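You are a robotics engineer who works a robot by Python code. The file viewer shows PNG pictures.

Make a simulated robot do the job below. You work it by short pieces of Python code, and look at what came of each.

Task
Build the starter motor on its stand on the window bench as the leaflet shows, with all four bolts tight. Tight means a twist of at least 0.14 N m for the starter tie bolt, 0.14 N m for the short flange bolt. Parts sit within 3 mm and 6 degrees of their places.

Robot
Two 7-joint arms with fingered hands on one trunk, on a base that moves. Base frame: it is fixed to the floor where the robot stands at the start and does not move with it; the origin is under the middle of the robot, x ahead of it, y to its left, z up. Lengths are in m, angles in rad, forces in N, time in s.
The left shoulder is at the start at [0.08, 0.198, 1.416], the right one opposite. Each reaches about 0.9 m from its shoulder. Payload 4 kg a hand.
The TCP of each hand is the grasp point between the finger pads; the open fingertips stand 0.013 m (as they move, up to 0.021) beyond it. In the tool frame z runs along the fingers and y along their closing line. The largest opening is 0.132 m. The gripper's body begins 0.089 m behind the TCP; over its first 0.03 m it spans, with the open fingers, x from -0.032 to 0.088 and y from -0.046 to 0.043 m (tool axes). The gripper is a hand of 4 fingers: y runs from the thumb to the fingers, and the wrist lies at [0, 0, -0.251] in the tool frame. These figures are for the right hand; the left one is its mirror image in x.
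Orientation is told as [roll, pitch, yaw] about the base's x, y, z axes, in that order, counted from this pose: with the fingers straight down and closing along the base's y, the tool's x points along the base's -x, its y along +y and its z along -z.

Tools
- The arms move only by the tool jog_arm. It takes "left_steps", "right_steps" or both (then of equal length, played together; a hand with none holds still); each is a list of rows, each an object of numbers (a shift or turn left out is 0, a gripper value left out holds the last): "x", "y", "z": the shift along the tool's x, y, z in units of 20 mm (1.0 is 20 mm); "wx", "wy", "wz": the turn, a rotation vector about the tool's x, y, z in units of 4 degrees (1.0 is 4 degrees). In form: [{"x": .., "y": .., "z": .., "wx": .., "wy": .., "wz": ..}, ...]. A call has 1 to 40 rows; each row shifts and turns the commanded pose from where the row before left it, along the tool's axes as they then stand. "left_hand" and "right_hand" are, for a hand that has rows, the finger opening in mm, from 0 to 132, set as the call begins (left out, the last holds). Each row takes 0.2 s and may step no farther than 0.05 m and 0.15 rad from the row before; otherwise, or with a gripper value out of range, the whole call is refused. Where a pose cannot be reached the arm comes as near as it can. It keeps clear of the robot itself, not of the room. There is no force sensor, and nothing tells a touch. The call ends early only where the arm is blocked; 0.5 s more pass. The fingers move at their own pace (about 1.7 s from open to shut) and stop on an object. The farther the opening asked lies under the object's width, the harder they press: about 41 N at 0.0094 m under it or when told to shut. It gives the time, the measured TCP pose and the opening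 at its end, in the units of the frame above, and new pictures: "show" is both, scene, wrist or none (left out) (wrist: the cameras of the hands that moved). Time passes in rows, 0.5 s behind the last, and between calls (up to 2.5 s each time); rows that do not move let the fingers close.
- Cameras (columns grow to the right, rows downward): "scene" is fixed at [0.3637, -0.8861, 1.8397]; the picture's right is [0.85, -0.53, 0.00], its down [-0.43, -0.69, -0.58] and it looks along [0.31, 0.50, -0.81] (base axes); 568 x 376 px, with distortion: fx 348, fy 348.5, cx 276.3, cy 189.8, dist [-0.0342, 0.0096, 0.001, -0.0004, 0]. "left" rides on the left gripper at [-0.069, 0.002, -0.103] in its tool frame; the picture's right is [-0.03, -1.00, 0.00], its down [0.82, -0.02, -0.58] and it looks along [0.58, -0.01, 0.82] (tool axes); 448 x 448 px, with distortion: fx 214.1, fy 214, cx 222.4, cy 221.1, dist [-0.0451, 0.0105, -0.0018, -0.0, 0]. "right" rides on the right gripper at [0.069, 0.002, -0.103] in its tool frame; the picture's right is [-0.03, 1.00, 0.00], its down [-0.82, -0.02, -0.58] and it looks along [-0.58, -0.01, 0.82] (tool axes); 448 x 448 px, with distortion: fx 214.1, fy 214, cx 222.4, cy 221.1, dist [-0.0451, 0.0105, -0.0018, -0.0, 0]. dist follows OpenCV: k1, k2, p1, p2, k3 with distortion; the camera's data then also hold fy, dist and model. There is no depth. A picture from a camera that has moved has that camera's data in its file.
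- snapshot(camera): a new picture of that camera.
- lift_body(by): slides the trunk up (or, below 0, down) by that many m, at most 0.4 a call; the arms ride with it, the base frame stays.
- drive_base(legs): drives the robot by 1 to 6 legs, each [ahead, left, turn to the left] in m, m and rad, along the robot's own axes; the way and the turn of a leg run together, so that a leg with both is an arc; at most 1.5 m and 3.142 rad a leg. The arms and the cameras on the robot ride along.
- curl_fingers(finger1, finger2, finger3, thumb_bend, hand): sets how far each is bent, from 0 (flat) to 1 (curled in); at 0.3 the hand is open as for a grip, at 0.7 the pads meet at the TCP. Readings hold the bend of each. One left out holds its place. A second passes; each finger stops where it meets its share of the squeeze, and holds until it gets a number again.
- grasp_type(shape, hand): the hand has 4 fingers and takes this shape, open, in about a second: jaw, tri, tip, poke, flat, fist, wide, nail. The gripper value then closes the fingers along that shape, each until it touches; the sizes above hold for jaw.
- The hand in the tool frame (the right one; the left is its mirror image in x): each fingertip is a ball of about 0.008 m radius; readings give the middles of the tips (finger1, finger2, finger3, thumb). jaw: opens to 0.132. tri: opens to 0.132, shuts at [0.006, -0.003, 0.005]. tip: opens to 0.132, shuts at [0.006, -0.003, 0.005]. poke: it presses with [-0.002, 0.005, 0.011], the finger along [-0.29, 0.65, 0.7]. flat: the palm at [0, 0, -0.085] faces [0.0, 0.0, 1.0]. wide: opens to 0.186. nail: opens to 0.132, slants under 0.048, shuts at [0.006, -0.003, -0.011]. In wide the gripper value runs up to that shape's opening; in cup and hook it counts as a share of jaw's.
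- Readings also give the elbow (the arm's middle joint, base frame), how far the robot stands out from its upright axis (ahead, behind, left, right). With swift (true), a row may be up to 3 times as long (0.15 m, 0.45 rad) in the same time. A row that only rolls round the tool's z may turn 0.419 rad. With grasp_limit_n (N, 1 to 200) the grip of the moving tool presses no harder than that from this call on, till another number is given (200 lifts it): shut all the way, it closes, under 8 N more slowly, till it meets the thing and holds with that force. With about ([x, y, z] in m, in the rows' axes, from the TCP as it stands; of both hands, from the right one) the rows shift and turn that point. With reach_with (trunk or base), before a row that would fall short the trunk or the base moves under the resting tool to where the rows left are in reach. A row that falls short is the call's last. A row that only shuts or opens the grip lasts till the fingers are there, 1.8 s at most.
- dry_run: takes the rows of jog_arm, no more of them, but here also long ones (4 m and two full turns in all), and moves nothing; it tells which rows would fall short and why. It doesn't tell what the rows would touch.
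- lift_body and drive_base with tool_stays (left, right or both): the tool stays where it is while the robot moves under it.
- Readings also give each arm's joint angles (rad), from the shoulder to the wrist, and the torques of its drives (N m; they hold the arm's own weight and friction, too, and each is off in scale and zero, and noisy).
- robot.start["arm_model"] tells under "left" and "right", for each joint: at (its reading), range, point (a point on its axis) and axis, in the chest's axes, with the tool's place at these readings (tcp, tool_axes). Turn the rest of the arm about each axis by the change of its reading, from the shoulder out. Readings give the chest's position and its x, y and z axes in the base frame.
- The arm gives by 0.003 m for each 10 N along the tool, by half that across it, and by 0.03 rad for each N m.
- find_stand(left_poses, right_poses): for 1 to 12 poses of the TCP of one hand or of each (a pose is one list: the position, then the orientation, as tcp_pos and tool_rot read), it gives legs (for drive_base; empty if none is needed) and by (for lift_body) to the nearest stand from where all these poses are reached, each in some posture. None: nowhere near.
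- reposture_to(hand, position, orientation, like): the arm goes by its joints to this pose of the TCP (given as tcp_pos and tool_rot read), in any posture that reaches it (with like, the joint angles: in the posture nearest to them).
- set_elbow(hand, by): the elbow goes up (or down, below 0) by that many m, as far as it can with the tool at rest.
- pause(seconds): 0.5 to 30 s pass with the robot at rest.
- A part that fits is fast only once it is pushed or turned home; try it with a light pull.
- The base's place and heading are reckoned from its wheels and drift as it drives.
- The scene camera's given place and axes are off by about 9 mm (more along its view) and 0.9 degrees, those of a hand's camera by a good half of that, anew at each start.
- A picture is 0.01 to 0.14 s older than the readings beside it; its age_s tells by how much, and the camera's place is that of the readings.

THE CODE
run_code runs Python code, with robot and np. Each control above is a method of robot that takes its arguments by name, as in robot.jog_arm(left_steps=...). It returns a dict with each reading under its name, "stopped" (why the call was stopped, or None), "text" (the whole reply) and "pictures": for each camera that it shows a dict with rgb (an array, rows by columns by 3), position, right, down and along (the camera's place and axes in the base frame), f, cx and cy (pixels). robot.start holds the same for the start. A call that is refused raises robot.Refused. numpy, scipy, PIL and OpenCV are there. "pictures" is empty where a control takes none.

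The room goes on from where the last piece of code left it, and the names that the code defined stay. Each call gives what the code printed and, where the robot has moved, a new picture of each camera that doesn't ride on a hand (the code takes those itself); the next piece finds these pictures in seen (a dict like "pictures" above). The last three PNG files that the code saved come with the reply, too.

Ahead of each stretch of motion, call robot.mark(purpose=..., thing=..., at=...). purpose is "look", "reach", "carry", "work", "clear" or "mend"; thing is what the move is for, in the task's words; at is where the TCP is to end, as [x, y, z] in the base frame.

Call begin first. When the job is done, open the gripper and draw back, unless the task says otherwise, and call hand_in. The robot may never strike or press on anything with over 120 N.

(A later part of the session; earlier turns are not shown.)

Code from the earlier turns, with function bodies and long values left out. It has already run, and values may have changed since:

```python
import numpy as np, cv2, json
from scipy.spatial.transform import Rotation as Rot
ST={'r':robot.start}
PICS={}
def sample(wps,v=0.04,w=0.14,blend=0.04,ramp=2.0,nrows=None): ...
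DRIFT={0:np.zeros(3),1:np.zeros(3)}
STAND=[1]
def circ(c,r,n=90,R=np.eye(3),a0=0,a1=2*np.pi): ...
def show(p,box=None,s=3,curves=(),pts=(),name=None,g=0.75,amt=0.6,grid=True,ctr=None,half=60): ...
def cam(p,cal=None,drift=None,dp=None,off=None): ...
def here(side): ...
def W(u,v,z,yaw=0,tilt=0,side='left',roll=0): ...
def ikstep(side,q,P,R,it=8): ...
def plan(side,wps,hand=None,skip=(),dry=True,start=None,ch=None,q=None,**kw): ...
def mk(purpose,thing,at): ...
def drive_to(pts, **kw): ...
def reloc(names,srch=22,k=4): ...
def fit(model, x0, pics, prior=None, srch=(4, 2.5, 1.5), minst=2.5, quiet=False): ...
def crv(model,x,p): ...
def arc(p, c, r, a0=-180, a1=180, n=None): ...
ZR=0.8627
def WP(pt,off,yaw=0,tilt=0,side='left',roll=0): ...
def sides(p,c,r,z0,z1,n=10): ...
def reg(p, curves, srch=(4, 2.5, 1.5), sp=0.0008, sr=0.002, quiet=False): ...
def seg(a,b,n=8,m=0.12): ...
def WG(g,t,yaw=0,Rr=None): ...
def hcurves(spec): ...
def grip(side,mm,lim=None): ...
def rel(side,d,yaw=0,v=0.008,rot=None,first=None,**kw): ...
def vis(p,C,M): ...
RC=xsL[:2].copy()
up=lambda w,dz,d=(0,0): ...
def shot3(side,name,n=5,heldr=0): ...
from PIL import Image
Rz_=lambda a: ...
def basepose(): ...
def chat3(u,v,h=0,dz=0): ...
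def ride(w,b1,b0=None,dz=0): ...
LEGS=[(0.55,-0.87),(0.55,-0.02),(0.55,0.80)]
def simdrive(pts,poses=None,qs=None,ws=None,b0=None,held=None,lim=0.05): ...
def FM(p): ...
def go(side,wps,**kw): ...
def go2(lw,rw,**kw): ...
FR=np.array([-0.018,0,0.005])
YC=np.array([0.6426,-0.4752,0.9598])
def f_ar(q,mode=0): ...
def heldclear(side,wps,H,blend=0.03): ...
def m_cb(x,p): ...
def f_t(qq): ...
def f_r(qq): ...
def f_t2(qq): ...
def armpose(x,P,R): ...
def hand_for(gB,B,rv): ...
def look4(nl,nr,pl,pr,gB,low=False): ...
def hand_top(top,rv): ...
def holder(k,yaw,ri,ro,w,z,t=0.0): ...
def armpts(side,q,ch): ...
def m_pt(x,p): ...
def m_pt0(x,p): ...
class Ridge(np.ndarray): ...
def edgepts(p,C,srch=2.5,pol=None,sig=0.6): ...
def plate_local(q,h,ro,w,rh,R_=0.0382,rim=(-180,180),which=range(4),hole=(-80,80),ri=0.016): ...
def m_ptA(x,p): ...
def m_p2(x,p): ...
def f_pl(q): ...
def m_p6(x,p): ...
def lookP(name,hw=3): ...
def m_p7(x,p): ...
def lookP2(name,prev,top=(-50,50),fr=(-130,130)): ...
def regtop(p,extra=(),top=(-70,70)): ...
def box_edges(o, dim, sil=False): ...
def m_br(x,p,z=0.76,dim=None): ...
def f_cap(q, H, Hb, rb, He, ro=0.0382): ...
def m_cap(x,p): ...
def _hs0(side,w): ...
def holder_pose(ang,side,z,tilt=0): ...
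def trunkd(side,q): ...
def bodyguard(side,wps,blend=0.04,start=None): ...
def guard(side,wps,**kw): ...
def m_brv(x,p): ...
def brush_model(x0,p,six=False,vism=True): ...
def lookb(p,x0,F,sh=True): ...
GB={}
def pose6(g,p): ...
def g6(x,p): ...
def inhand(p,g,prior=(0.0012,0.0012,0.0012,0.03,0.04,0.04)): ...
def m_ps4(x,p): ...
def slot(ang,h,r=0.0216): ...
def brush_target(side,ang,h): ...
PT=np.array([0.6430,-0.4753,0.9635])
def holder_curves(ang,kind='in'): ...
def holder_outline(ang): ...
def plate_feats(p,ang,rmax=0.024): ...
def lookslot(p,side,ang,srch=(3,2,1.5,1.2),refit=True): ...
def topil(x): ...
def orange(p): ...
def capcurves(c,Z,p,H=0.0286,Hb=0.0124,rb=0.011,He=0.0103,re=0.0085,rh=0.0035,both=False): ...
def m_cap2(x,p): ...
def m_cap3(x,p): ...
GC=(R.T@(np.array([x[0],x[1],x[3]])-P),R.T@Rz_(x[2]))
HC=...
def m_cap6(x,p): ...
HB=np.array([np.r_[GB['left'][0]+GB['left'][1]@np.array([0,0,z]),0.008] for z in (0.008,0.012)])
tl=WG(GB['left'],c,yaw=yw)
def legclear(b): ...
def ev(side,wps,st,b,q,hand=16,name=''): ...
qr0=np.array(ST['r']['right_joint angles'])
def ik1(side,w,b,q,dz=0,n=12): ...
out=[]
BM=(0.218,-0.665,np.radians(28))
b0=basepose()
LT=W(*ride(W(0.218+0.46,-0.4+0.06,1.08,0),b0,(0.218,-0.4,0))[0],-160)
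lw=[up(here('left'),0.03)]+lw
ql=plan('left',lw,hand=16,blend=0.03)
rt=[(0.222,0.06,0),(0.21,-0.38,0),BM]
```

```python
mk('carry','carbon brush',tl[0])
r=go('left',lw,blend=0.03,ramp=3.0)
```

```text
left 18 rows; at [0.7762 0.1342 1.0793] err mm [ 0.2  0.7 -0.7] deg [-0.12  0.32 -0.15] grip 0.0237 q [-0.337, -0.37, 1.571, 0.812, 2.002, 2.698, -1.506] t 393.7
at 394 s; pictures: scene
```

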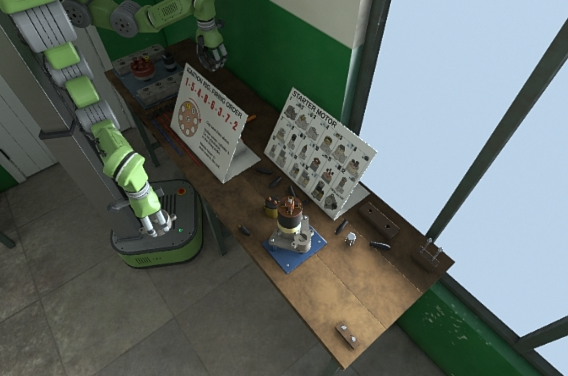

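```python
p=shot3('left','L141'); g,a=inhand(p,GB['left']); b=show(p,s=2)
Image.fromarray(np.hstack([a,b[:800,:800]])).save('a.png')
b=simdrive(rt,held={'right':HC,'left':HB},lim=0.08)
```

```text
fit [  758.    127.2  1061.5 -2773.8    -6.3    20.7] +- [ 0.54  0.33  0.71 22.89 18.23 15.29] rms px 0.27 n 42
L141 bottom in tool [19.33 -0.38 17.86] rot change (tool, deg) [-0.9  0.3 -0.5] [[0.0187, 0.011, 0.0017], [0.0181, -0.0109, 0.0031]]
drive clear: {('left', 'card'): (0.035, 3), (0.55, -0.02): (0.031, 12), ('right', 'motor'): (0.071, 19), (0.55, -0.87): (0.042, 59)} of 60
at 394 s; pictures: a.png
```

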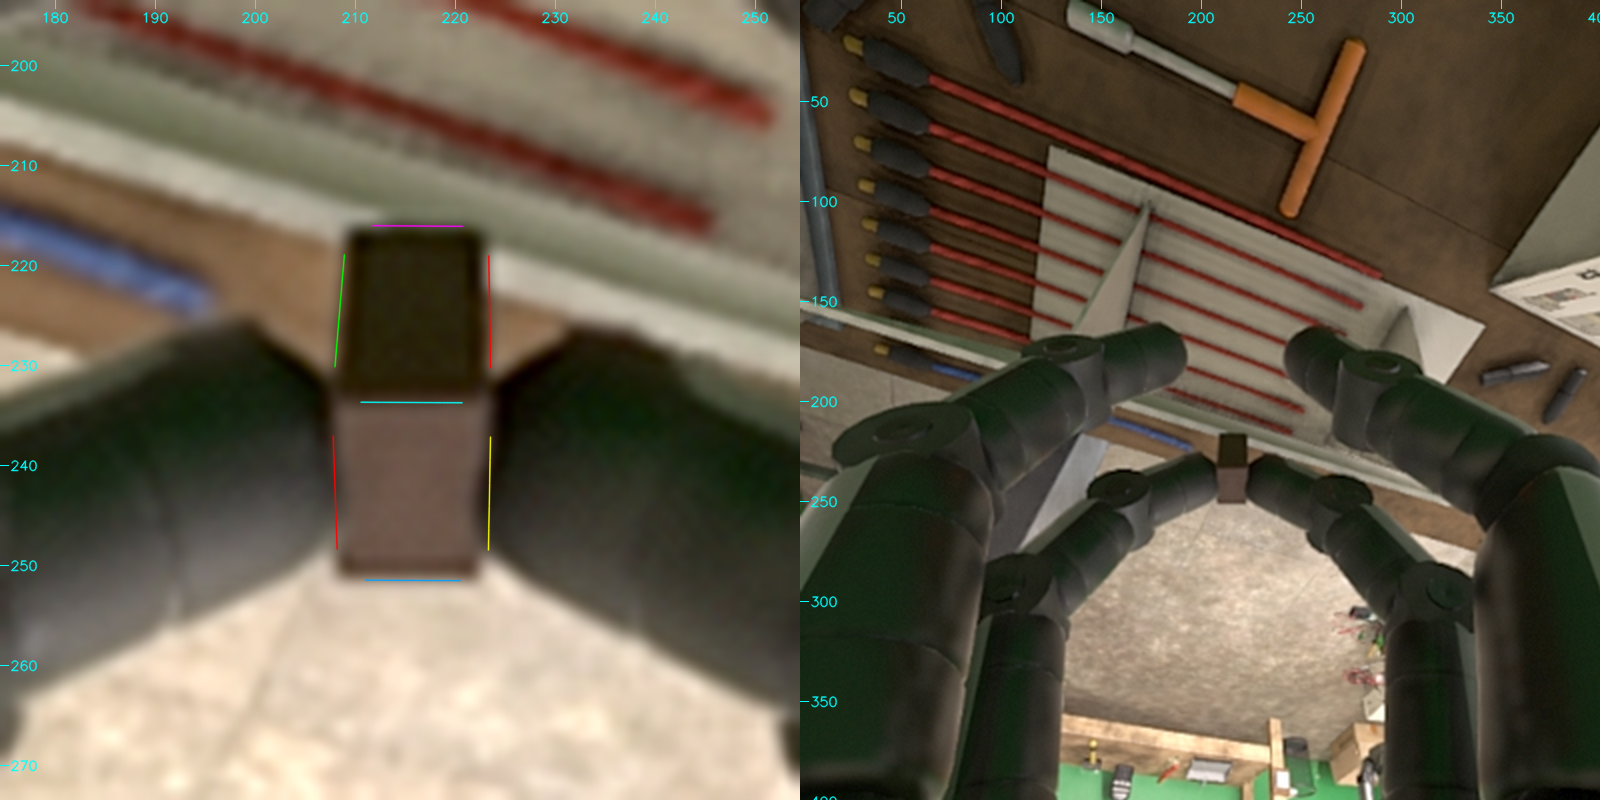

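```python
r=drive_to(rt); print(r['stopped'],r['t'],basepose(),here('left')[0])
```

```text
stand 13 chest [ 0.2338 -0.6704  1.4166] heading 0.602
None 400.9 [ 0.2321 -0.6724  0.5083] [ 0.6026 -0.3925  1.0796]
at 401 s; pictures: scene
```

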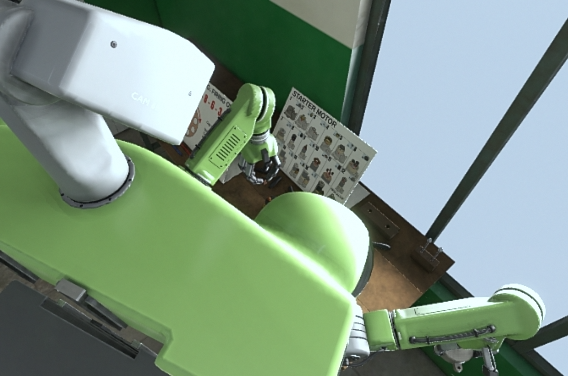

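```python
p=shot3('left','L142'); p2=shot3('right','R94',heldr=110)
reloc(['L142','R94'],srch=22); print(DRIFT[STAND[0]],basepose(),here('left')[0])
Image.fromarray(np.hstack([show(p,s=2,curves=[circ(PT,0.0378,40)]+hcurves(['e-','e+','s-','s+'])),show(p2,s=2,pts=[[0.93,-0.806,0.888],[0.93,-0.847,0.888],[0.572,-0.83,0.79],[0.572,-0.87,0.79]])])).save('a.png')
```

```text
L142 [('L75', 64, [-3.5, -8.8]), ('L74', 60, [-3.4, -8.8]), ('L24', 62, [-3.9, -8.7]), ('L28', 60, [-3.9, -8.5])]
R94 [('R9', 0, None), ('R2', 5, [-15.8, -10.9]), ('R1', 0, None), ('S0', 0, None)]
L142 [('L75', 67, [-0.0, 0.0]), ('L74', 66, [-0.1, 0.0]), ('L105', 50, [-0.1, -0.2]), ('L91', 35, [-0.1, -0.2])]
R94 [('R2', 4, [-0.6, -0.2]), ('R1', 3, [-0.9, 0.5]), ('S0', 5, [-0.7, -0.9]), ('R9', 0, None)]
drift 13 [ 8.3 -7.3 -6.4]
L142 [ 0.1  0.2 -0.1  0.2  0.8 -0.6]
R94 [-0.1 -0.2 -0.2 -0.5 -0.1  1.1]
[ 0.0083 -0.0073 -0.0064] [ 0.2188 -0.6712  0.4806] [ 0.597  -0.4016  1.0795]
at 401 s; pictures: a.png
```

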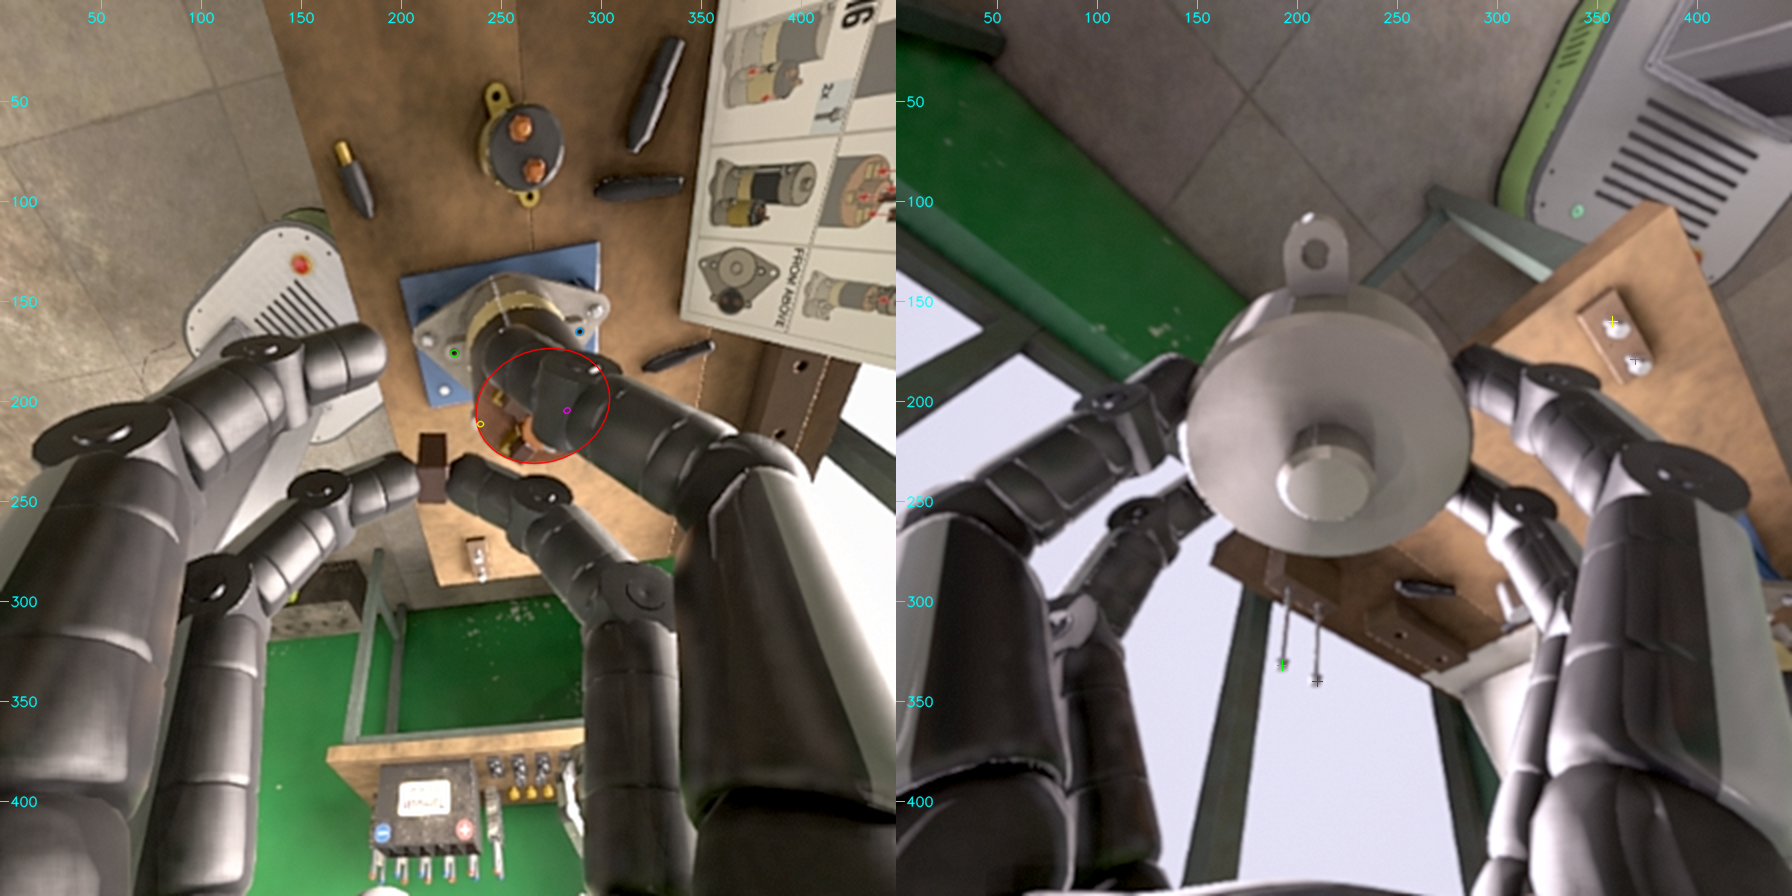

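```python
p=PICS['L142']; g,a=inhand(p,GB['left'])
c,yw=slot(45,0.016,0.0232); tl=WG(GB['left'],c,yaw=yw)
lw=[up(tl,0.045,(0.0,0.012)),up(tl,0.012,(0.002,0.002)),tl]
RW=W(0.72,-0.70,1.035,5,0,'right')
rw=[W(0.76,-0.86,1.02,25,0,'right'),RW]
print(guard('left',lw),guard('right',rw)); plan('left',lw,hand=23,blend=0.02); plan('right',rw,hand=63); heldclear('right',rw,HC)
go2(lw,rw,test=True,blend=0.02)
```

```text
fit [  593.1  -420.4  1061.9 -1765.1   -16.4    15.3] +- [ 0.34  0.54  0.72 22.31 14.94 19.4 ] rms px 0.29 n 41
L142 bottom in tool [19.11 -0.27 17.68] rot change (tool, deg) [-1.5  0.2 -0.7] [[0.017, 0.0099, 0.0025], [0.0181, -0.0109, 0.0031]]
0.132 0.09
left 8 rows; every row is in reach | close: {('hand', 'comm'): (0.009, 13), ('hand', 'motor'): (0.012, 13)} of 14 | ik 0.0003 [-0.47  0.01  1.12  0.69  2.29  2.29 -1.66]
right 11 rows; every row is in reach | close: {} of 35 | ik 0.0001 [ 0.17 -0.47  1.26  1.27  1.85  2.86  0.5 ]
held clear {}
11 rows every row is in reach gap 0.133
at 401 s; pictures: scene
```

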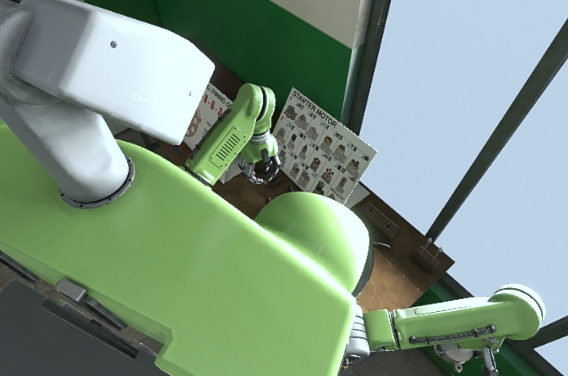

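```python
RW=W(0.75,-0.68,1.03,5,0,'right')
rw=[W(0.77,-0.86,1.015,25,0,'right'),RW]
plan('right',rw,hand=63)
mk('carry','carbon brush',tl[0])
r=go2(lw,rw,blend=0.02,ramp=3.0)
```

```text
right 12 rows; every row is in reach | close: {} of 37 | ik 0.0001 [ 0.15 -0.28  1.12  1.22  1.85  2.86  0.52]
left 13 rows; at [ 0.6733 -0.4453  0.9972] err mm [0.5 0.6 0.1] deg [-0.13 -0.16  0.16] grip 0.0237 q [-0.468, 0.024, 1.028, 0.757, 2.304, 2.271, -1.639] t 404.8
right 13 rows; at [ 0.7498 -0.6799  1.0297] err mm [-0.2  0.1 -0.3] deg [-0.04  0.28  0.07] grip 0.0615 q [0.147, -0.342, 1.211, 1.114, 2.063, 2.62, 0.74] t 404.8
at 405 s; pictures: scene
```

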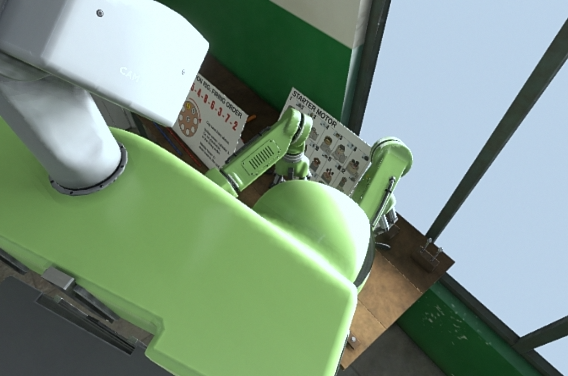

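```python
p=shot3('left','L143'); l,Z=lookslot(p,'left',45,srch=(5,3,2,1.5,1.2))
```

```text
reg L143 [-0.2  1.7 -0.1  0.1  0.   0.1] rms px 0.31 69
brush foot: radial 25.40  side 0.75  height 16.03 | by grip [25.24  1.11 16.04] | yaw 0.1 tilt [-0.  -0.1] [-0.62, 15.64, 14.32, 4.66, -0.18, 0.03, 0.06]
at 405 s; pictures: a.png
```

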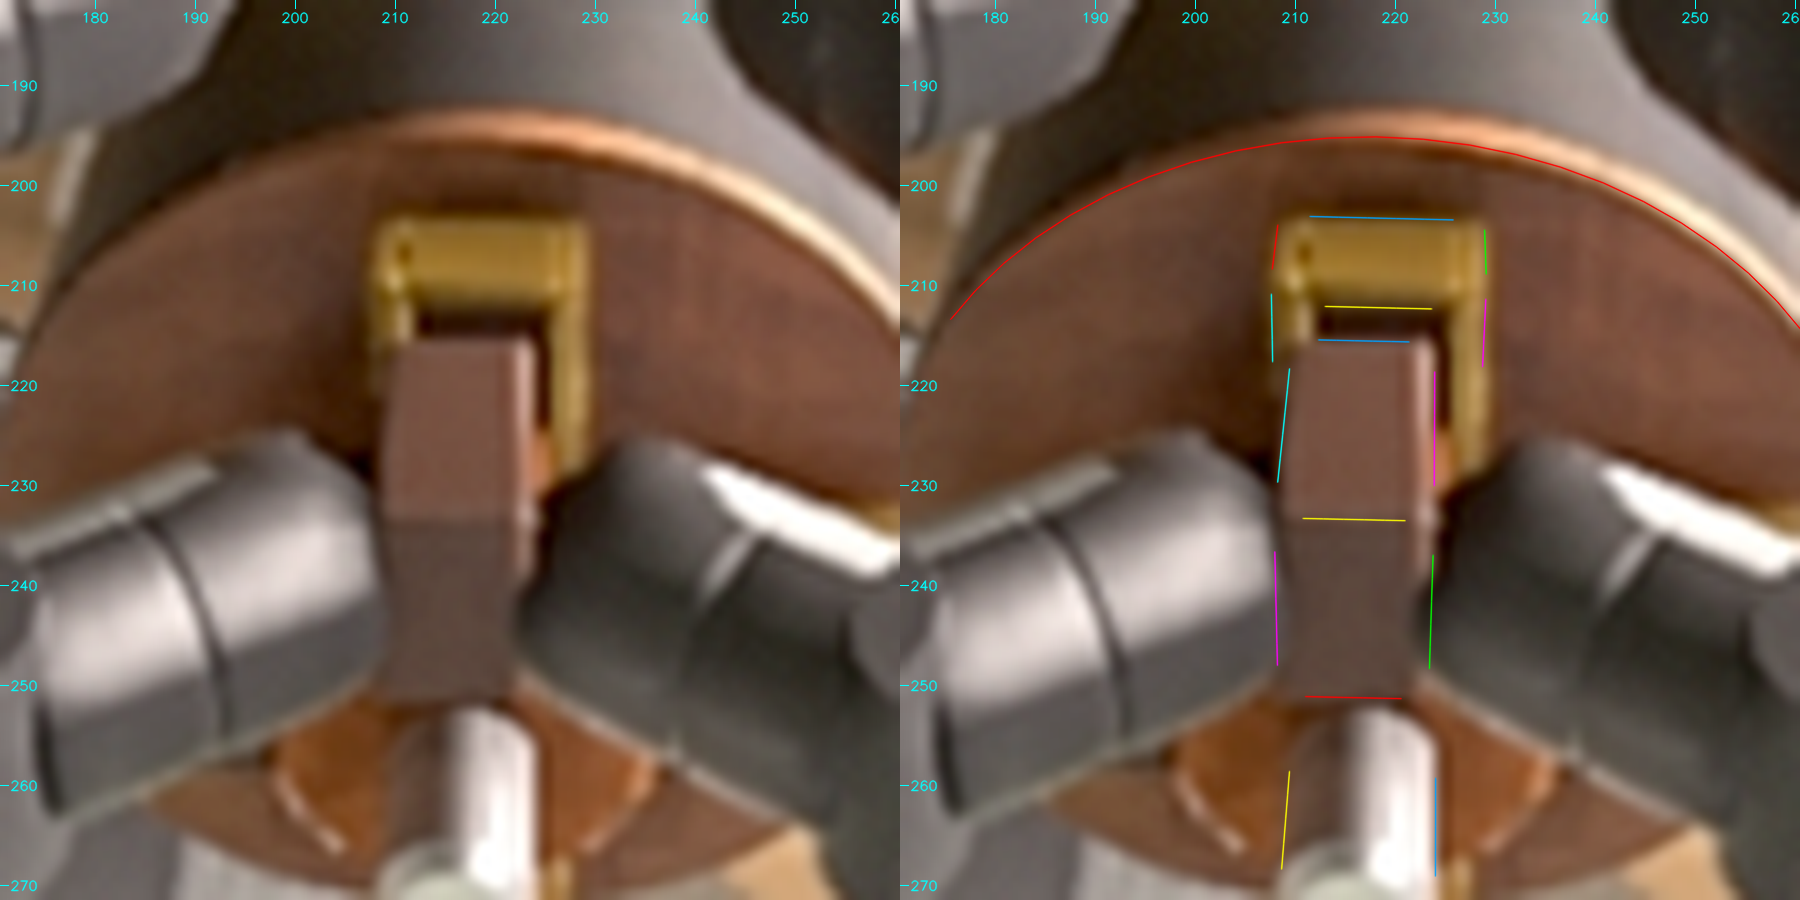

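```python
r=rel('left', Z@np.array([-0.0032,-0.0007,-0.005]))
```

```text
left 3 rows; at [ 0.6724 -0.4494  0.9929] err mm [ 0.8 -3.   0.7] deg [-0.02  0.03 -0.05] grip 0.0237 q [-0.476, 0.017, 1.019, 0.766, 2.311, 2.262, -1.623] t 406.7
at 407 s; pictures: scene
```

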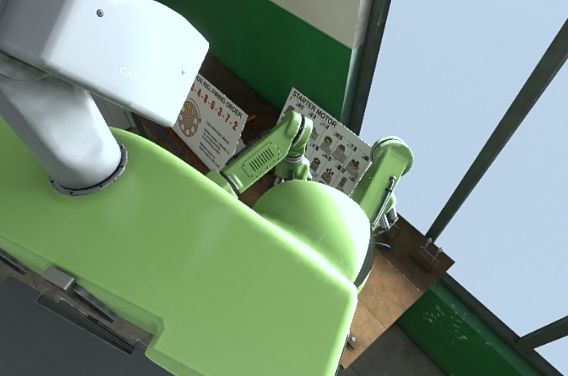

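```python
p=shot3('left','L144'); l,Z=lookslot(p,'left',45)
```

```text
reg L144 [-1.   1.5  0.   0.   0.   0.1] rms px 0.33 71
brush foot: radial 21.23  side -0.90  height 11.76 | by grip [21.   -0.6  11.78] | yaw -0.0 tilt [ 0.2 -0.2] [0.1, 15.71, 14.2, 4.88, -0.12, -0.05, 0.08]
at 407 s; pictures: a.png
```

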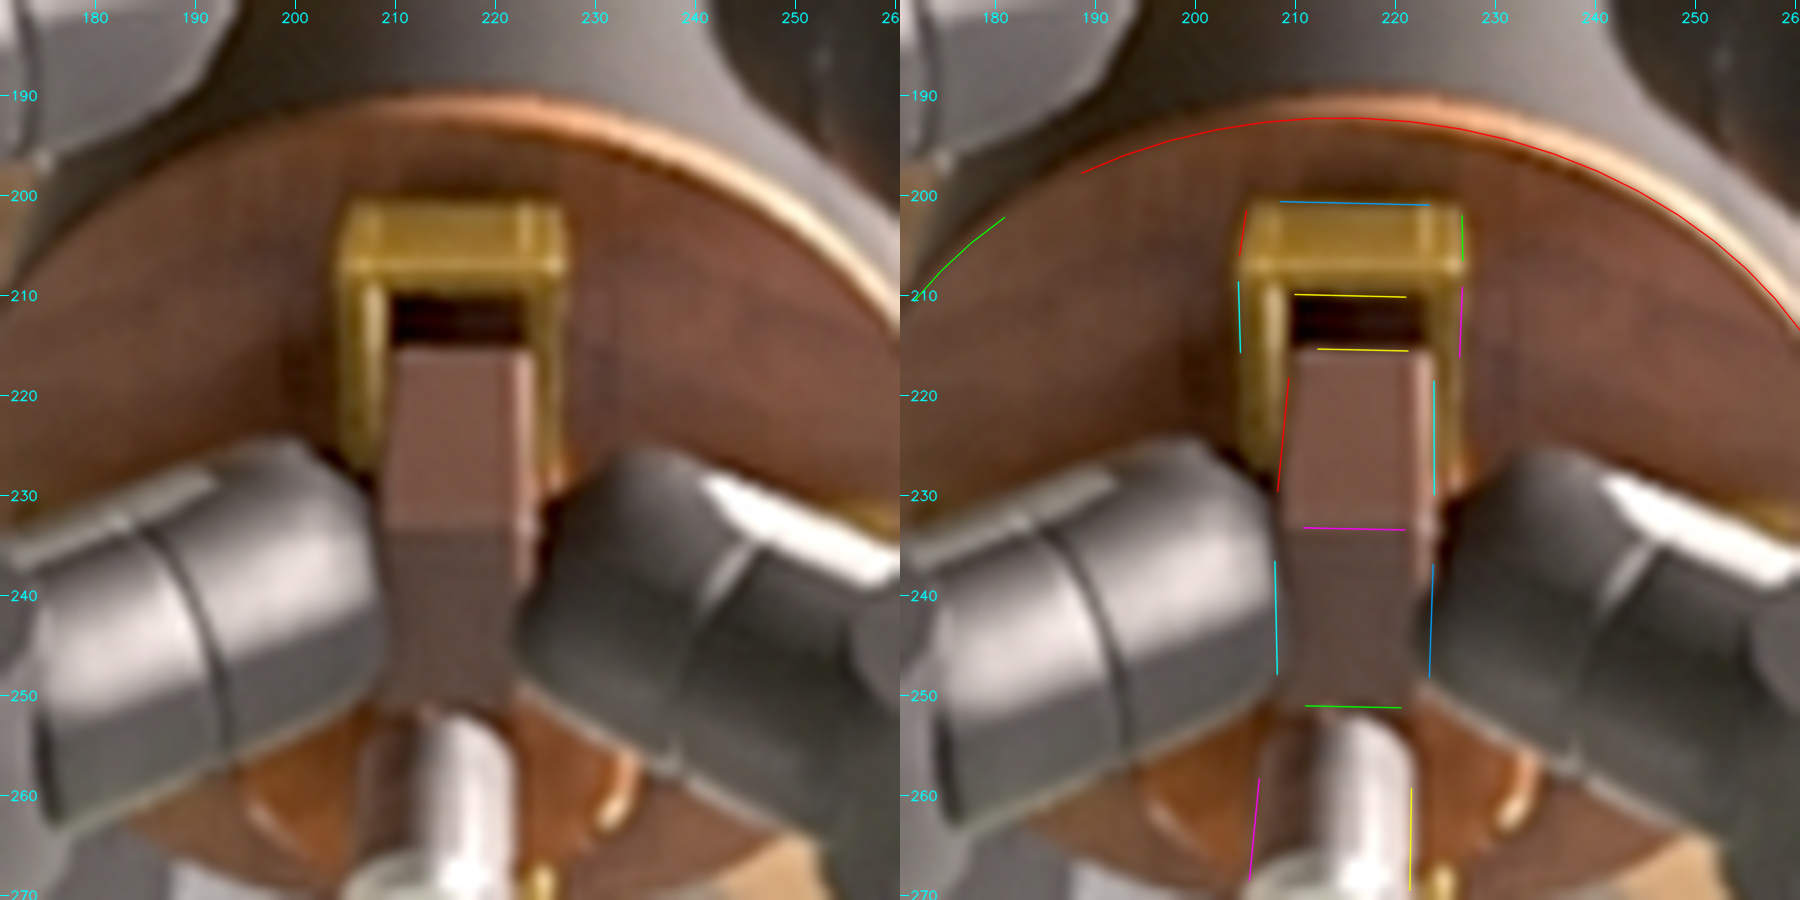

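```python
r=rel('left', Z@np.array([0.0001,0.0003,-0.0092]),v=0.004)
```

```text
left 5 rows; at [ 0.6706 -0.4488  0.9841] err mm [-0.8 -1.2  0.3] deg [-0.01 -0.05  0.03] grip 0.0237 q [-0.475, 0.017, 0.993, 0.773, 2.328, 2.232, -1.606] t 408.2
at 408 s; pictures: scene
```

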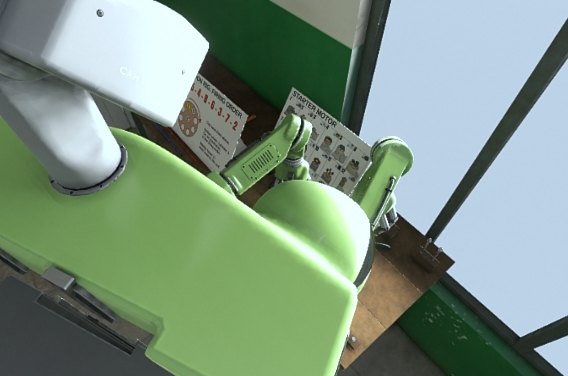

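```python
p=shot3('left','L145'); l,Z=lookslot(p,'left',45)
```

```text
reg L145 [ 0.3  2.  -0.2 -0.  -0.1 -0.1] rms px 0.29 63
brush foot: radial 21.17  side 0.09  height 2.72 | by grip [21.49  0.38  2.71] | yaw -0.1 tilt [-0.2  0.8] [-0.5, 15.22, 14.07, 4.77, -0.24, 0.03, 0.09]
at 408 s; pictures: a.png
```

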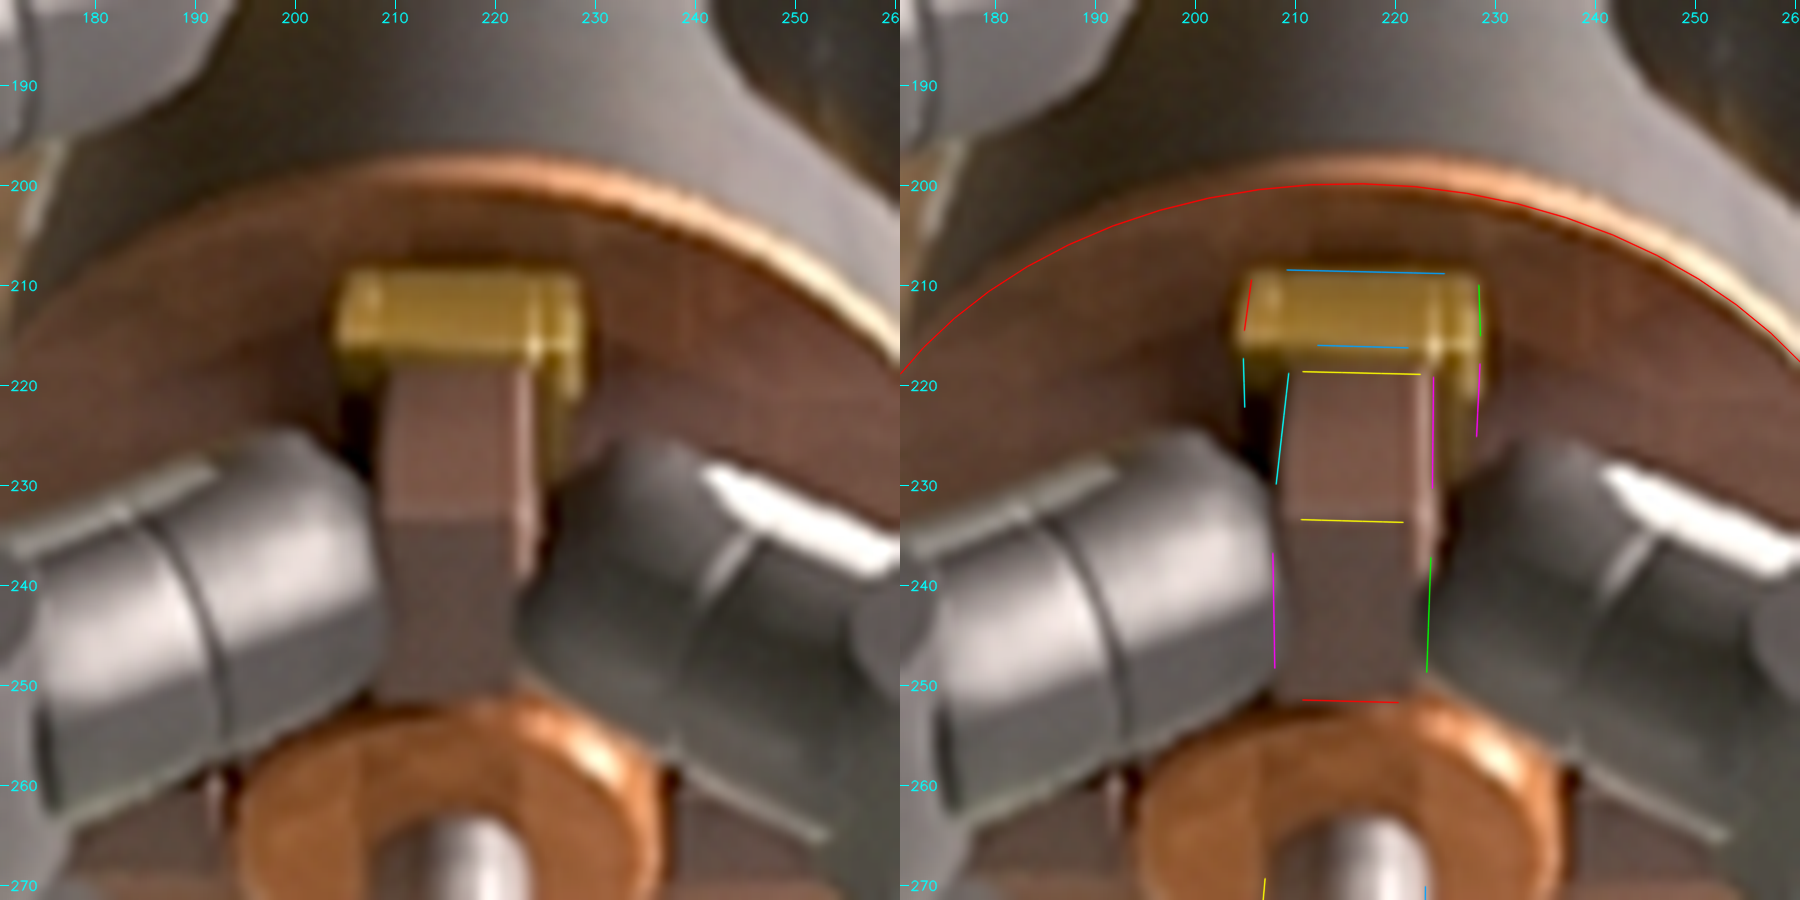

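```python
mk('clear','carbon brush',here('left')[0])
r=grip('left',24)
LO=W(0.6426,-0.335,0.985,-90)
lw=[up(here('left'),0.03),up(LO,0.015,(0.01,-0.03)),LO]
print(guard('left',lw)); plan('left',lw,hand=24,blend=0.02);
```

```text
left tips [[-0.0188, 0.0201, 0.0046], [0.0188, 0.0121, 0.003], [0.0171, -0.0112, 0.0024], [-0.0188, -0.0199, 0.0051]] bend [0.63, 0.69, 0.68, 0.63] grip 0.0226 t 408.9
0.162
left 9 rows; every row is in reach | close: {('hand', 'motor'): (0.008, 0), ('hand', 'comm'): (0.006, 0)} of 16 | ik 0.0001 [-0.21 -0.01  0.94  0.9   2.3   2.3  -1.11]
at 409 s; pictures: scene
```

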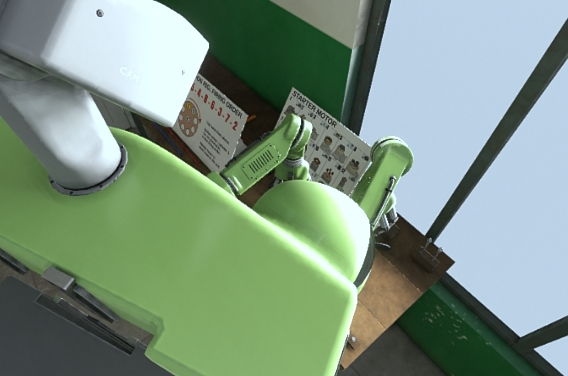

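```python
p=shot3('left','L146'); print(p['tips']); show(p,ctr=slot(45,0.01)[0],half=60,s=7,name='a.png');
```

```text
[[-0.0188  0.0201  0.0046]
 [ 0.0188  0.0121  0.003 ]
 [ 0.0171 -0.0112  0.0024]
 [-0.0188 -0.0199  0.0051]]
a.png L146 box (154, 168, 274, 288) s 7
at 409 s; pictures: a.png
```

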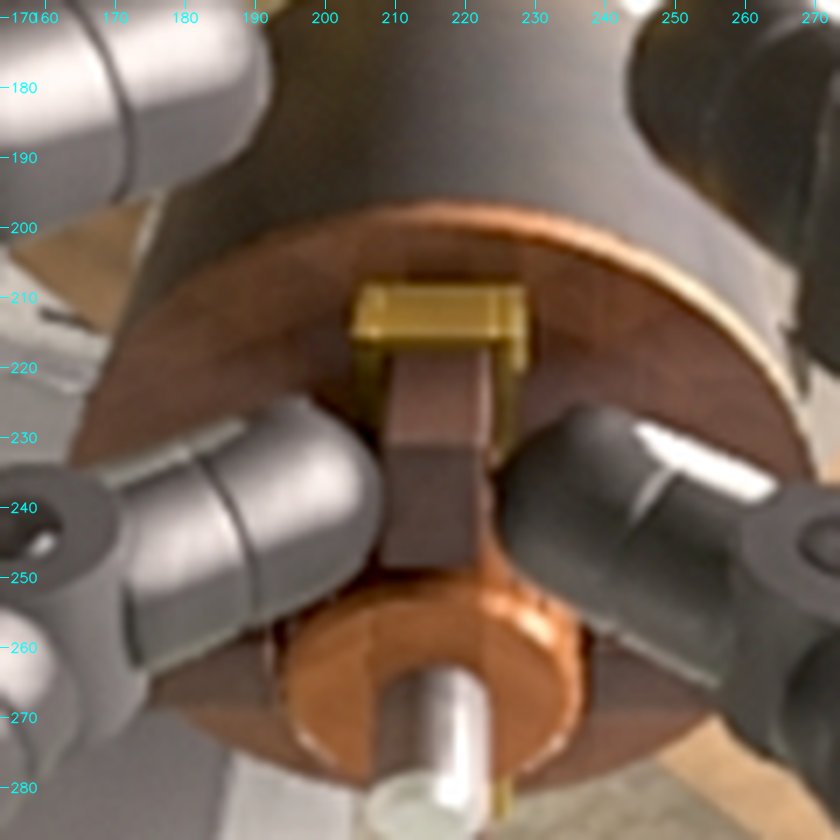

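```python
E=[c.mean(0) for c in hcurves(['e-','e+','s-','s+'])]; print(np.array(E).round(4)); 
hc=hcurves(['e-','e+','s-','s+']); E=[(c[:-1].mean(0) if np.allclose(c[0],c[-1]) else c.mean(0)) for c in hc]; print(np.array(E).round(4),[np.linalg.norm(c[0]-e).round(4) for c,e in zip(hc,E)])
EY=np.degrees(np.arctan2(E[1][1]-E[0][1],E[1][0]-E[0][0])); print(EY)
p=shot3('right','R95',heldr=110); x0=pose6(GC,p); x=fit(m_cap6,x0,[p],prior=(0.001,0.001,0.001,0.03,0.01,0.01),srch=(3,2,1.5)); g=g6(x,p); print((g[0]*1000).round(2),np.degrees(Rot.from_matrix(g[1]@GC[1].T).as_rotvec()).round(2))
show(p,s=2,curves=crv(m_cap6,x,p),name='a.png')
ct=WG(GC,[YC[0],YC[1],1.003],yaw=EY); print(ct)
rw=[up(ct,0.012,(0.03,-0.05)),up(ct,0.004),ct]
lw=[up(here('left'),0.03),up(LO,0.015,(0.01,-0.03)),LO]
print(guard('right',rw)); plan('right',rw,hand=63,blend=0.02); heldclear('right',rw,HC); plan('left',lw,hand=100,blend=0.02)
go2(lw,rw,dr=4,lh=100,test=True,blend=0.02,ramp=3.0)
```

```text
[[ 0.5944 -0.4751  0.8627]
 [ 0.6899 -0.4753  0.8627]
 [ 0.6051 -0.5432  0.8627]
 [ 0.6789 -0.5434  0.8627]]
[[ 0.5942 -0.4751  0.8627]
 [ 0.6897 -0.4753  0.8627]
 [ 0.6049 -0.5432  0.8627]
 [ 0.6787 -0.5434  0.8627]] [np.float64(0.0027), np.float64(0.0027), np.float64(0.0027), np.float64(0.0027)]
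-0.1245491734984968
fit [ 752.4 -679.2 1008.2  102.6   -4.1    6.2] +- [0.2  0.2  0.21 4.45 5.7  3.95] rms px 0.4 n 95
[-1.61  0.16 24.06] [ 0.28  0.28 -0.67]
a.png R95 box (0, 0, 448, 448) s 2
(array([ 0.6418, -0.4751,  1.0266]), array([[-1.    ,  0.0044, -0.0027],
       [ 0.0044,  1.    , -0.0008],
       [ 0.0027, -0.0008, -1.    ]]))
0.11
right 8 rows; right hand would fall short: row 6, 7, 8 (row 6: the arm would meet the other arm; short by 0.039 m and 0.017 rad; no clear posture reaches the last pose from here; it does with the base 0.071 m ahead and 0.071 to the left; it does with the tool turned by [0.332, 0.419, 0.0] rad about the base axes; with reach_with the robot looks for a place from which the rows are in reach) | close: {('hand', 'comm'): (0.024, 20)} of 24 | ik 0.0001 [-0.43 -0.12  0.96  1.17  2.01  2.69  1.34]
held clear {'comm': (0.006, 46), 'motor': (0.028, 46)}
left 9 rows; every row is in reach | close: {('hand', 'motor'): (0.02, 0)} of 16 | ik 0.0001 [-0.21 -0.01  0.94  0.9   2.3   2.3  -1.11]
13 rows every row is in reach gap 0.025
at 409 s; pictures: scene, a.png
```

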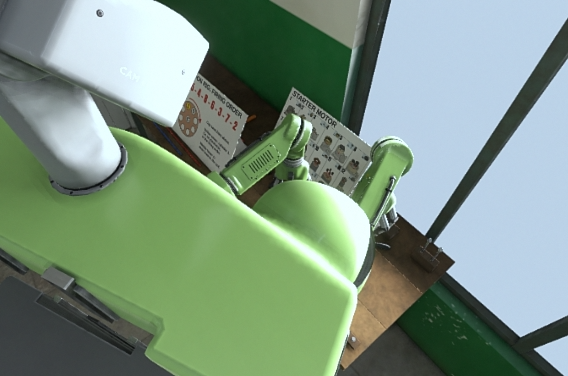

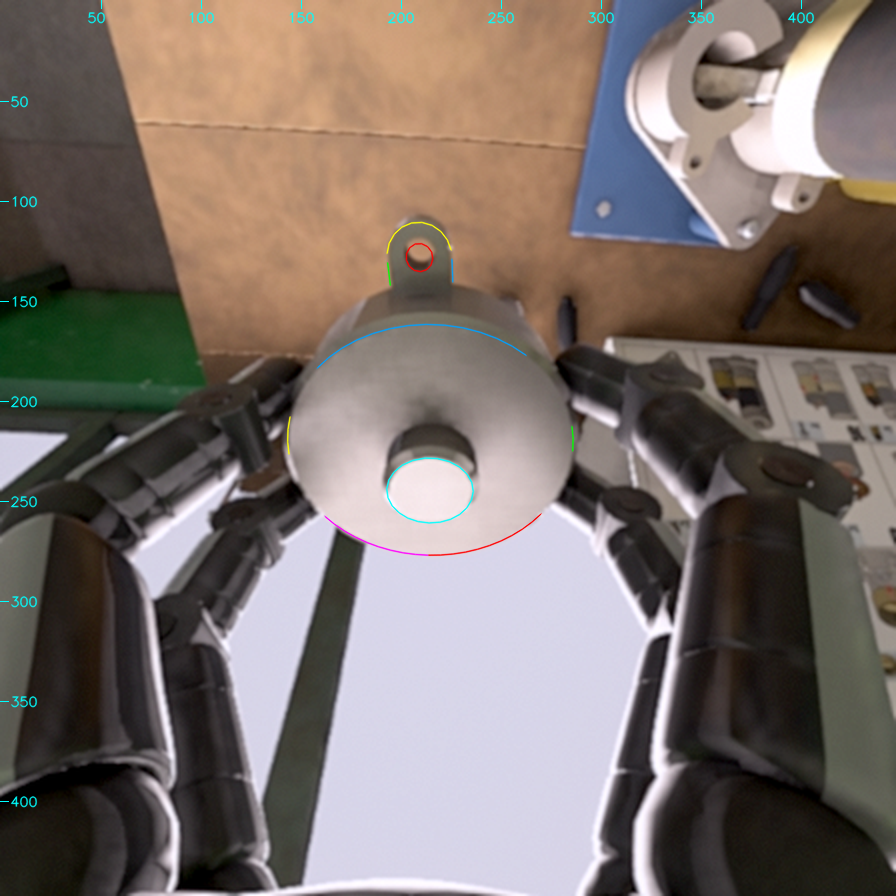

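```python
GC2=g
ct=WG(GC2,[YC[0],YC[1],1.003],yaw=EY)
LO=W(0.6426,-0.322,0.985,-90)
rw=[up(ct,0.012,(0.03,-0.05)),up(ct,0.004),ct]
lw=[up(here('left'),0.03),up(LO,0.015,(0.01,-0.03)),LO]
go2(lw,rw,dr=5,lh=100,test=True,blend=0.02,ramp=3.0)
mk('carry','end cap',ct[0])
r=go2(lw,rw,dr=5,lh=100,blend=0.02,ramp=3.0)
```

```text
14 rows every row is in reach gap 0.04
left 14 rows; at [ 0.6426 -0.3218  0.9845] err mm [ 0.   0.2 -0.5] deg [-0.05  0.2   0.02] grip 0.099 q [-0.19, 0.012, 0.922, 0.895, 2.292, 2.313, -1.14] t 413.5
right 14 rows; at [ 0.6406 -0.4768  1.0233] err mm [-0.3 -1.4 -3.8] deg [ 0.11 -0.34  0.01] grip 0.0615 q [-0.428, -0.173, 1.031, 1.129, 2.066, 2.609, 1.422] t 413.5
at 413 s; pictures: scene
```

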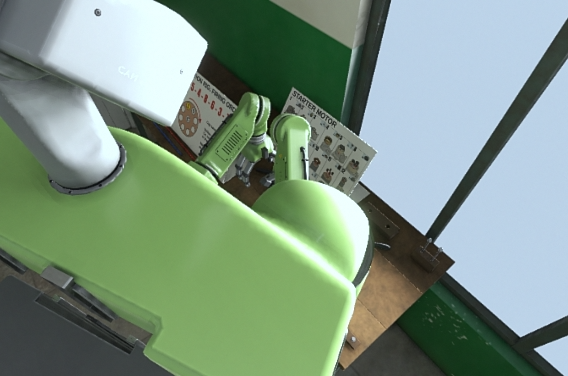

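```python
pl=shot3('left','L147'); pr=shot3('right','R96',heldr=110)
Image.fromarray(np.hstack([show(pl,s=2,curves=[circ(PT,0.0378,40)]+hc),show(pr,s=2,curves=[circ(PT,0.0378,40)]+hc)])).save('a.png')
show(pl,ctr=PT+[0,0,0.02],half=70,s=7,name='b.png');
```

```text
b.png L147 box (143, 278, 283, 418) s 7
at 413 s; pictures: a.png, b.png
```

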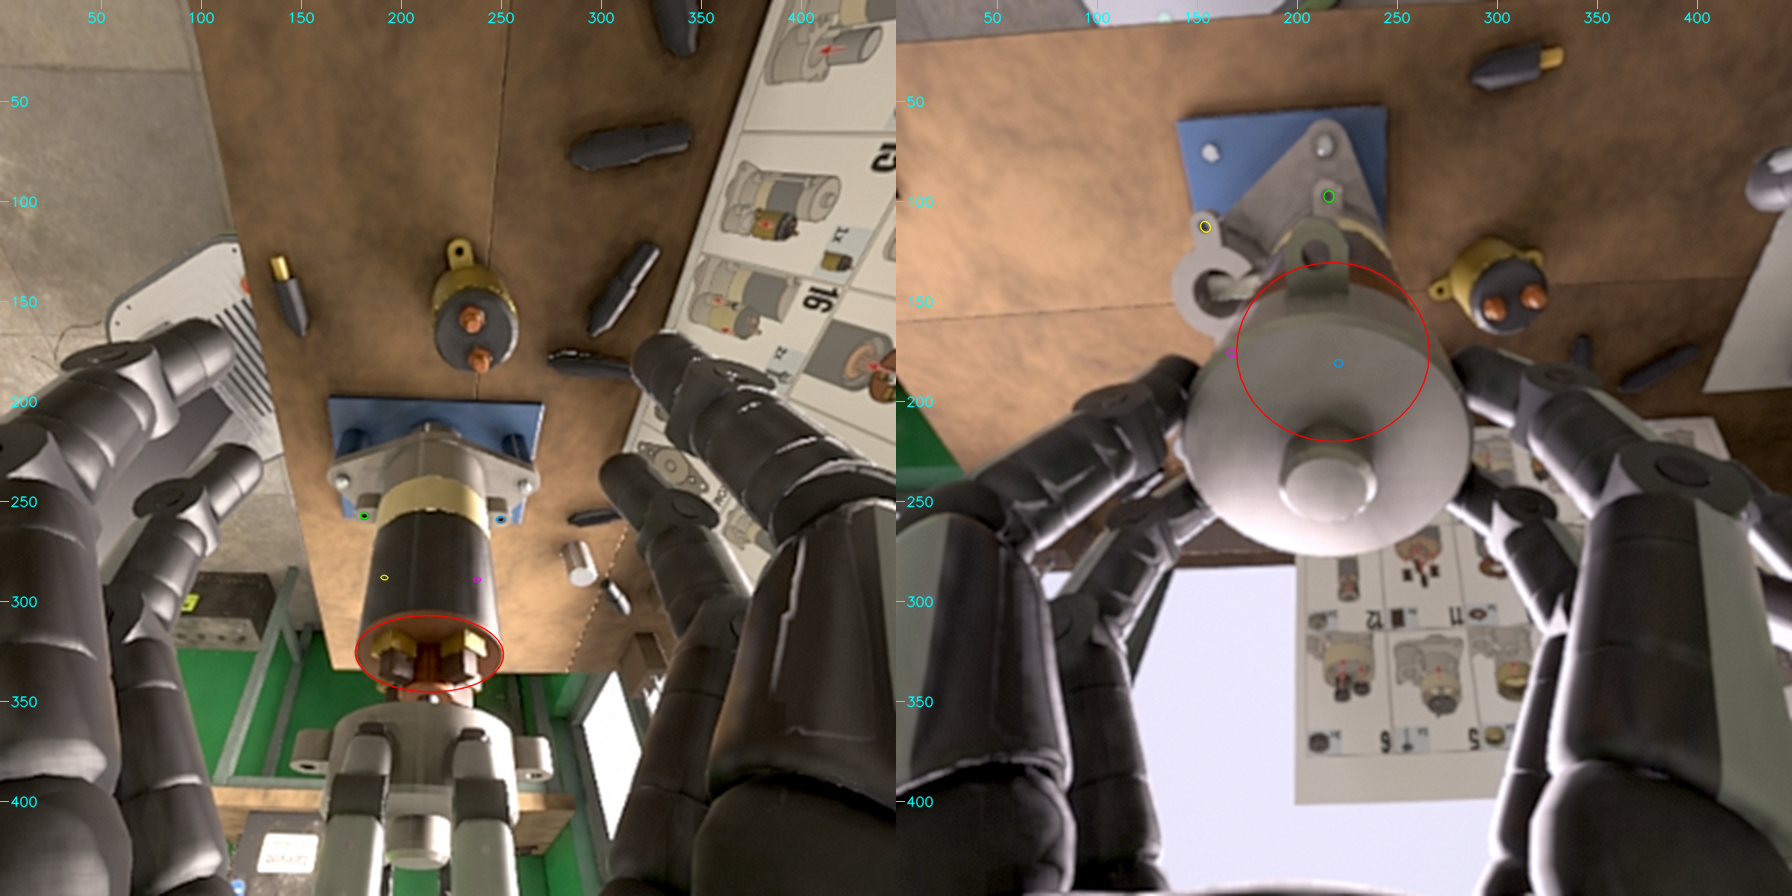

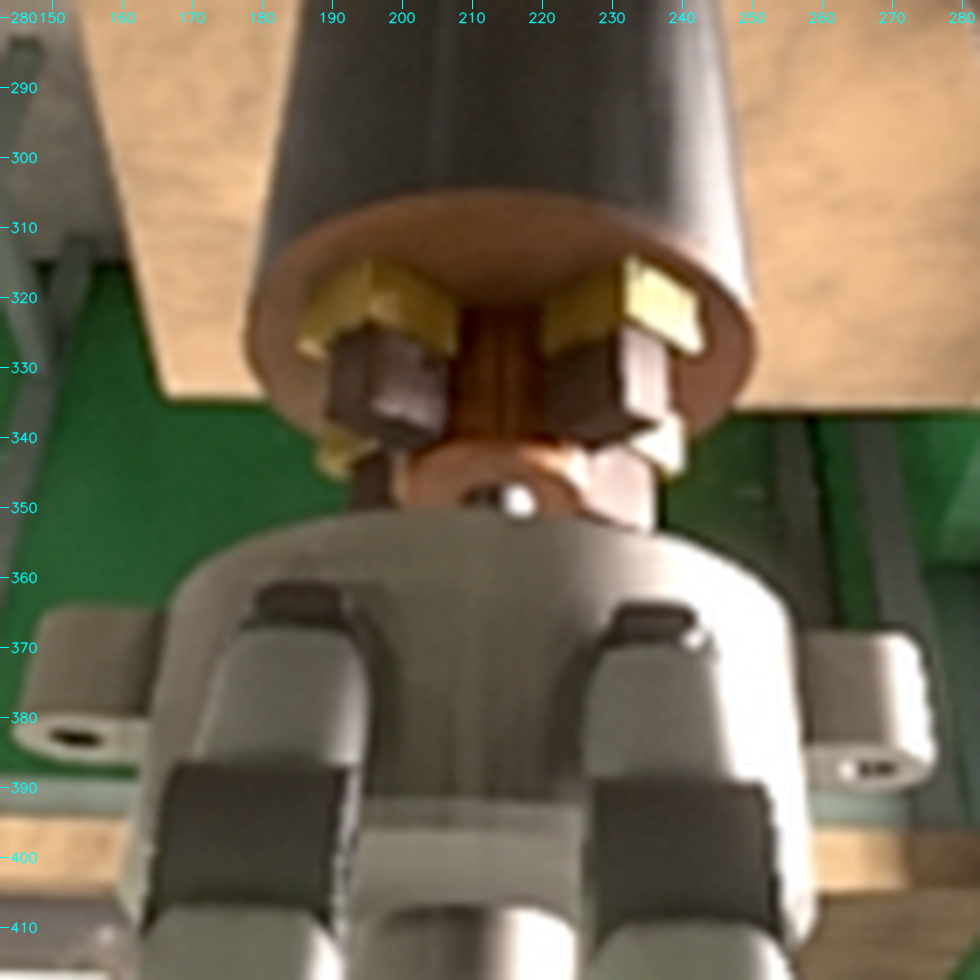

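```python
def regL(p,top=True,srch=(3,2,1.5,1.2)):
    cs=hcurves(['e-','e+'])+sides(p,YC,0.0382,0.897,0.955,14)+[arc(p,[*RC[:2],0.8914],0.0382,-60,60),arc(p,[*RC[:2],ZR],0.0382,-50,50)]
    if top: cs+=[arc(p,YC,0.0382,-75,75)]
    cs=[vis(p,c,FM(p)) for c in cs]; reg(p,cs,srch=srch,sp=0.002,sr=0.002); return cs
def regR(p,extra=(),srch=(3,2,1.5,1.2)):
    cs=hcurves(['e-','s-'])+[hcurves([('rs',150,330)])[0]]+list(extra)
    cs=[vis(p,c,FM(p)) for c in cs]; reg(p,cs,srch=srch,sp=0.002,sr=0.001); return cs
cl=regL(pl); cr=regR(pr)
def capside(c,Z,p,H=0.0283,He=0.010):
    q={'_o':Z.T@(cam(p)[0]-c),'side':p['side']}
    C=[arc(q,[0,0,0],0.0382,-65,65,24)]+sides(q,[0,0,0],0.0382,0.014,H-0.002,6)+[arc(q,[0,0,H],0.0382,-12,12,6),arc(q,[0,0,H+0.0124],0.0107,-180,180,20)]+sides(q,[0,0,0],0.0107,H+0.003,H+0.011,4)
    sg=np.sign(q['_o'][1])
    for s in (-1,1):
        C+=[circ([s*0.048,0,He],0.0033,12),seg([s*0.040,sg*0.008,0],[s*0.049,sg*0.008,0],4,0.1),seg([s*0.040,sg*0.008,He],[s*0.049,sg*0.008,He],4,0.1),seg([s*0.056,0,0.001],[s*0.056,0,He-0.001],4,0.1)]
    return [k@Z.T+c for k in C]
def m_capLR(x,p):
    Z=Rot.from_rotvec([x[4],x[5],0]).as_matrix()@Rz_(x[3])
    return capcurves(x[:3],Z,p,0.0283,0.0124,0.0107,x[6],0.008,0.0033) if p['side']=='right' else capside(x[:3],Z,p,0.0283,x[6])
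x0=np.r_[pose6(GC2,pr),0.011]
x=fit(m_capLR,x0,[pl,pr],prior=(0.002,0.002,0.002,0.02,0.01,0.01,0.003),srch=(4,3,2,1.5)); xcap=x
print('cap-yoke mm',((x[:3]-YC)*1000).round(2),'yaw',np.degrees(x[3])-EY,'tilt',np.degrees(x[4:6]).round(2),'by grip',((x0[:3]-YC)*1000).round(2),np.degrees(x0[3:6]).round(2))
a=show(pl,box=(135,230,295,440),s=5,curves=crv(lambda x,p:cl,0,pl)+crv(m_capLR,x,pl)); b=show(pr,box=(130,80,300,290),s=5,curves=crv(lambda x,p:cr,0,pr)+crv(m_capLR,x,pr))
Image.fromarray(np.hstack([a,b])).save('a.png')
```

```text
reg L147 [-0.7  1.2 -0.3 -0.7 -0.  -0. ] rms px 0.36 113
reg R96 [ 0.   0.9  0.1  0.  -0.  -0.1] rms px 0.14 62
fit [ 641.7 -476.1 1000.5  -16.7   -2.7    1.3    9.8] +- [0.11 0.17 0.11 3.75 4.9  2.49 0.21] rms px 0.48 n 194
cap-yoke mm [-0.94 -0.86 40.68] yaw -0.8319434069731715 tilt [-0.16  0.07] by grip [-0.07 -0.43 39.51] [-0.12  0.11 -0.34]
at 413 s; pictures: a.png
```

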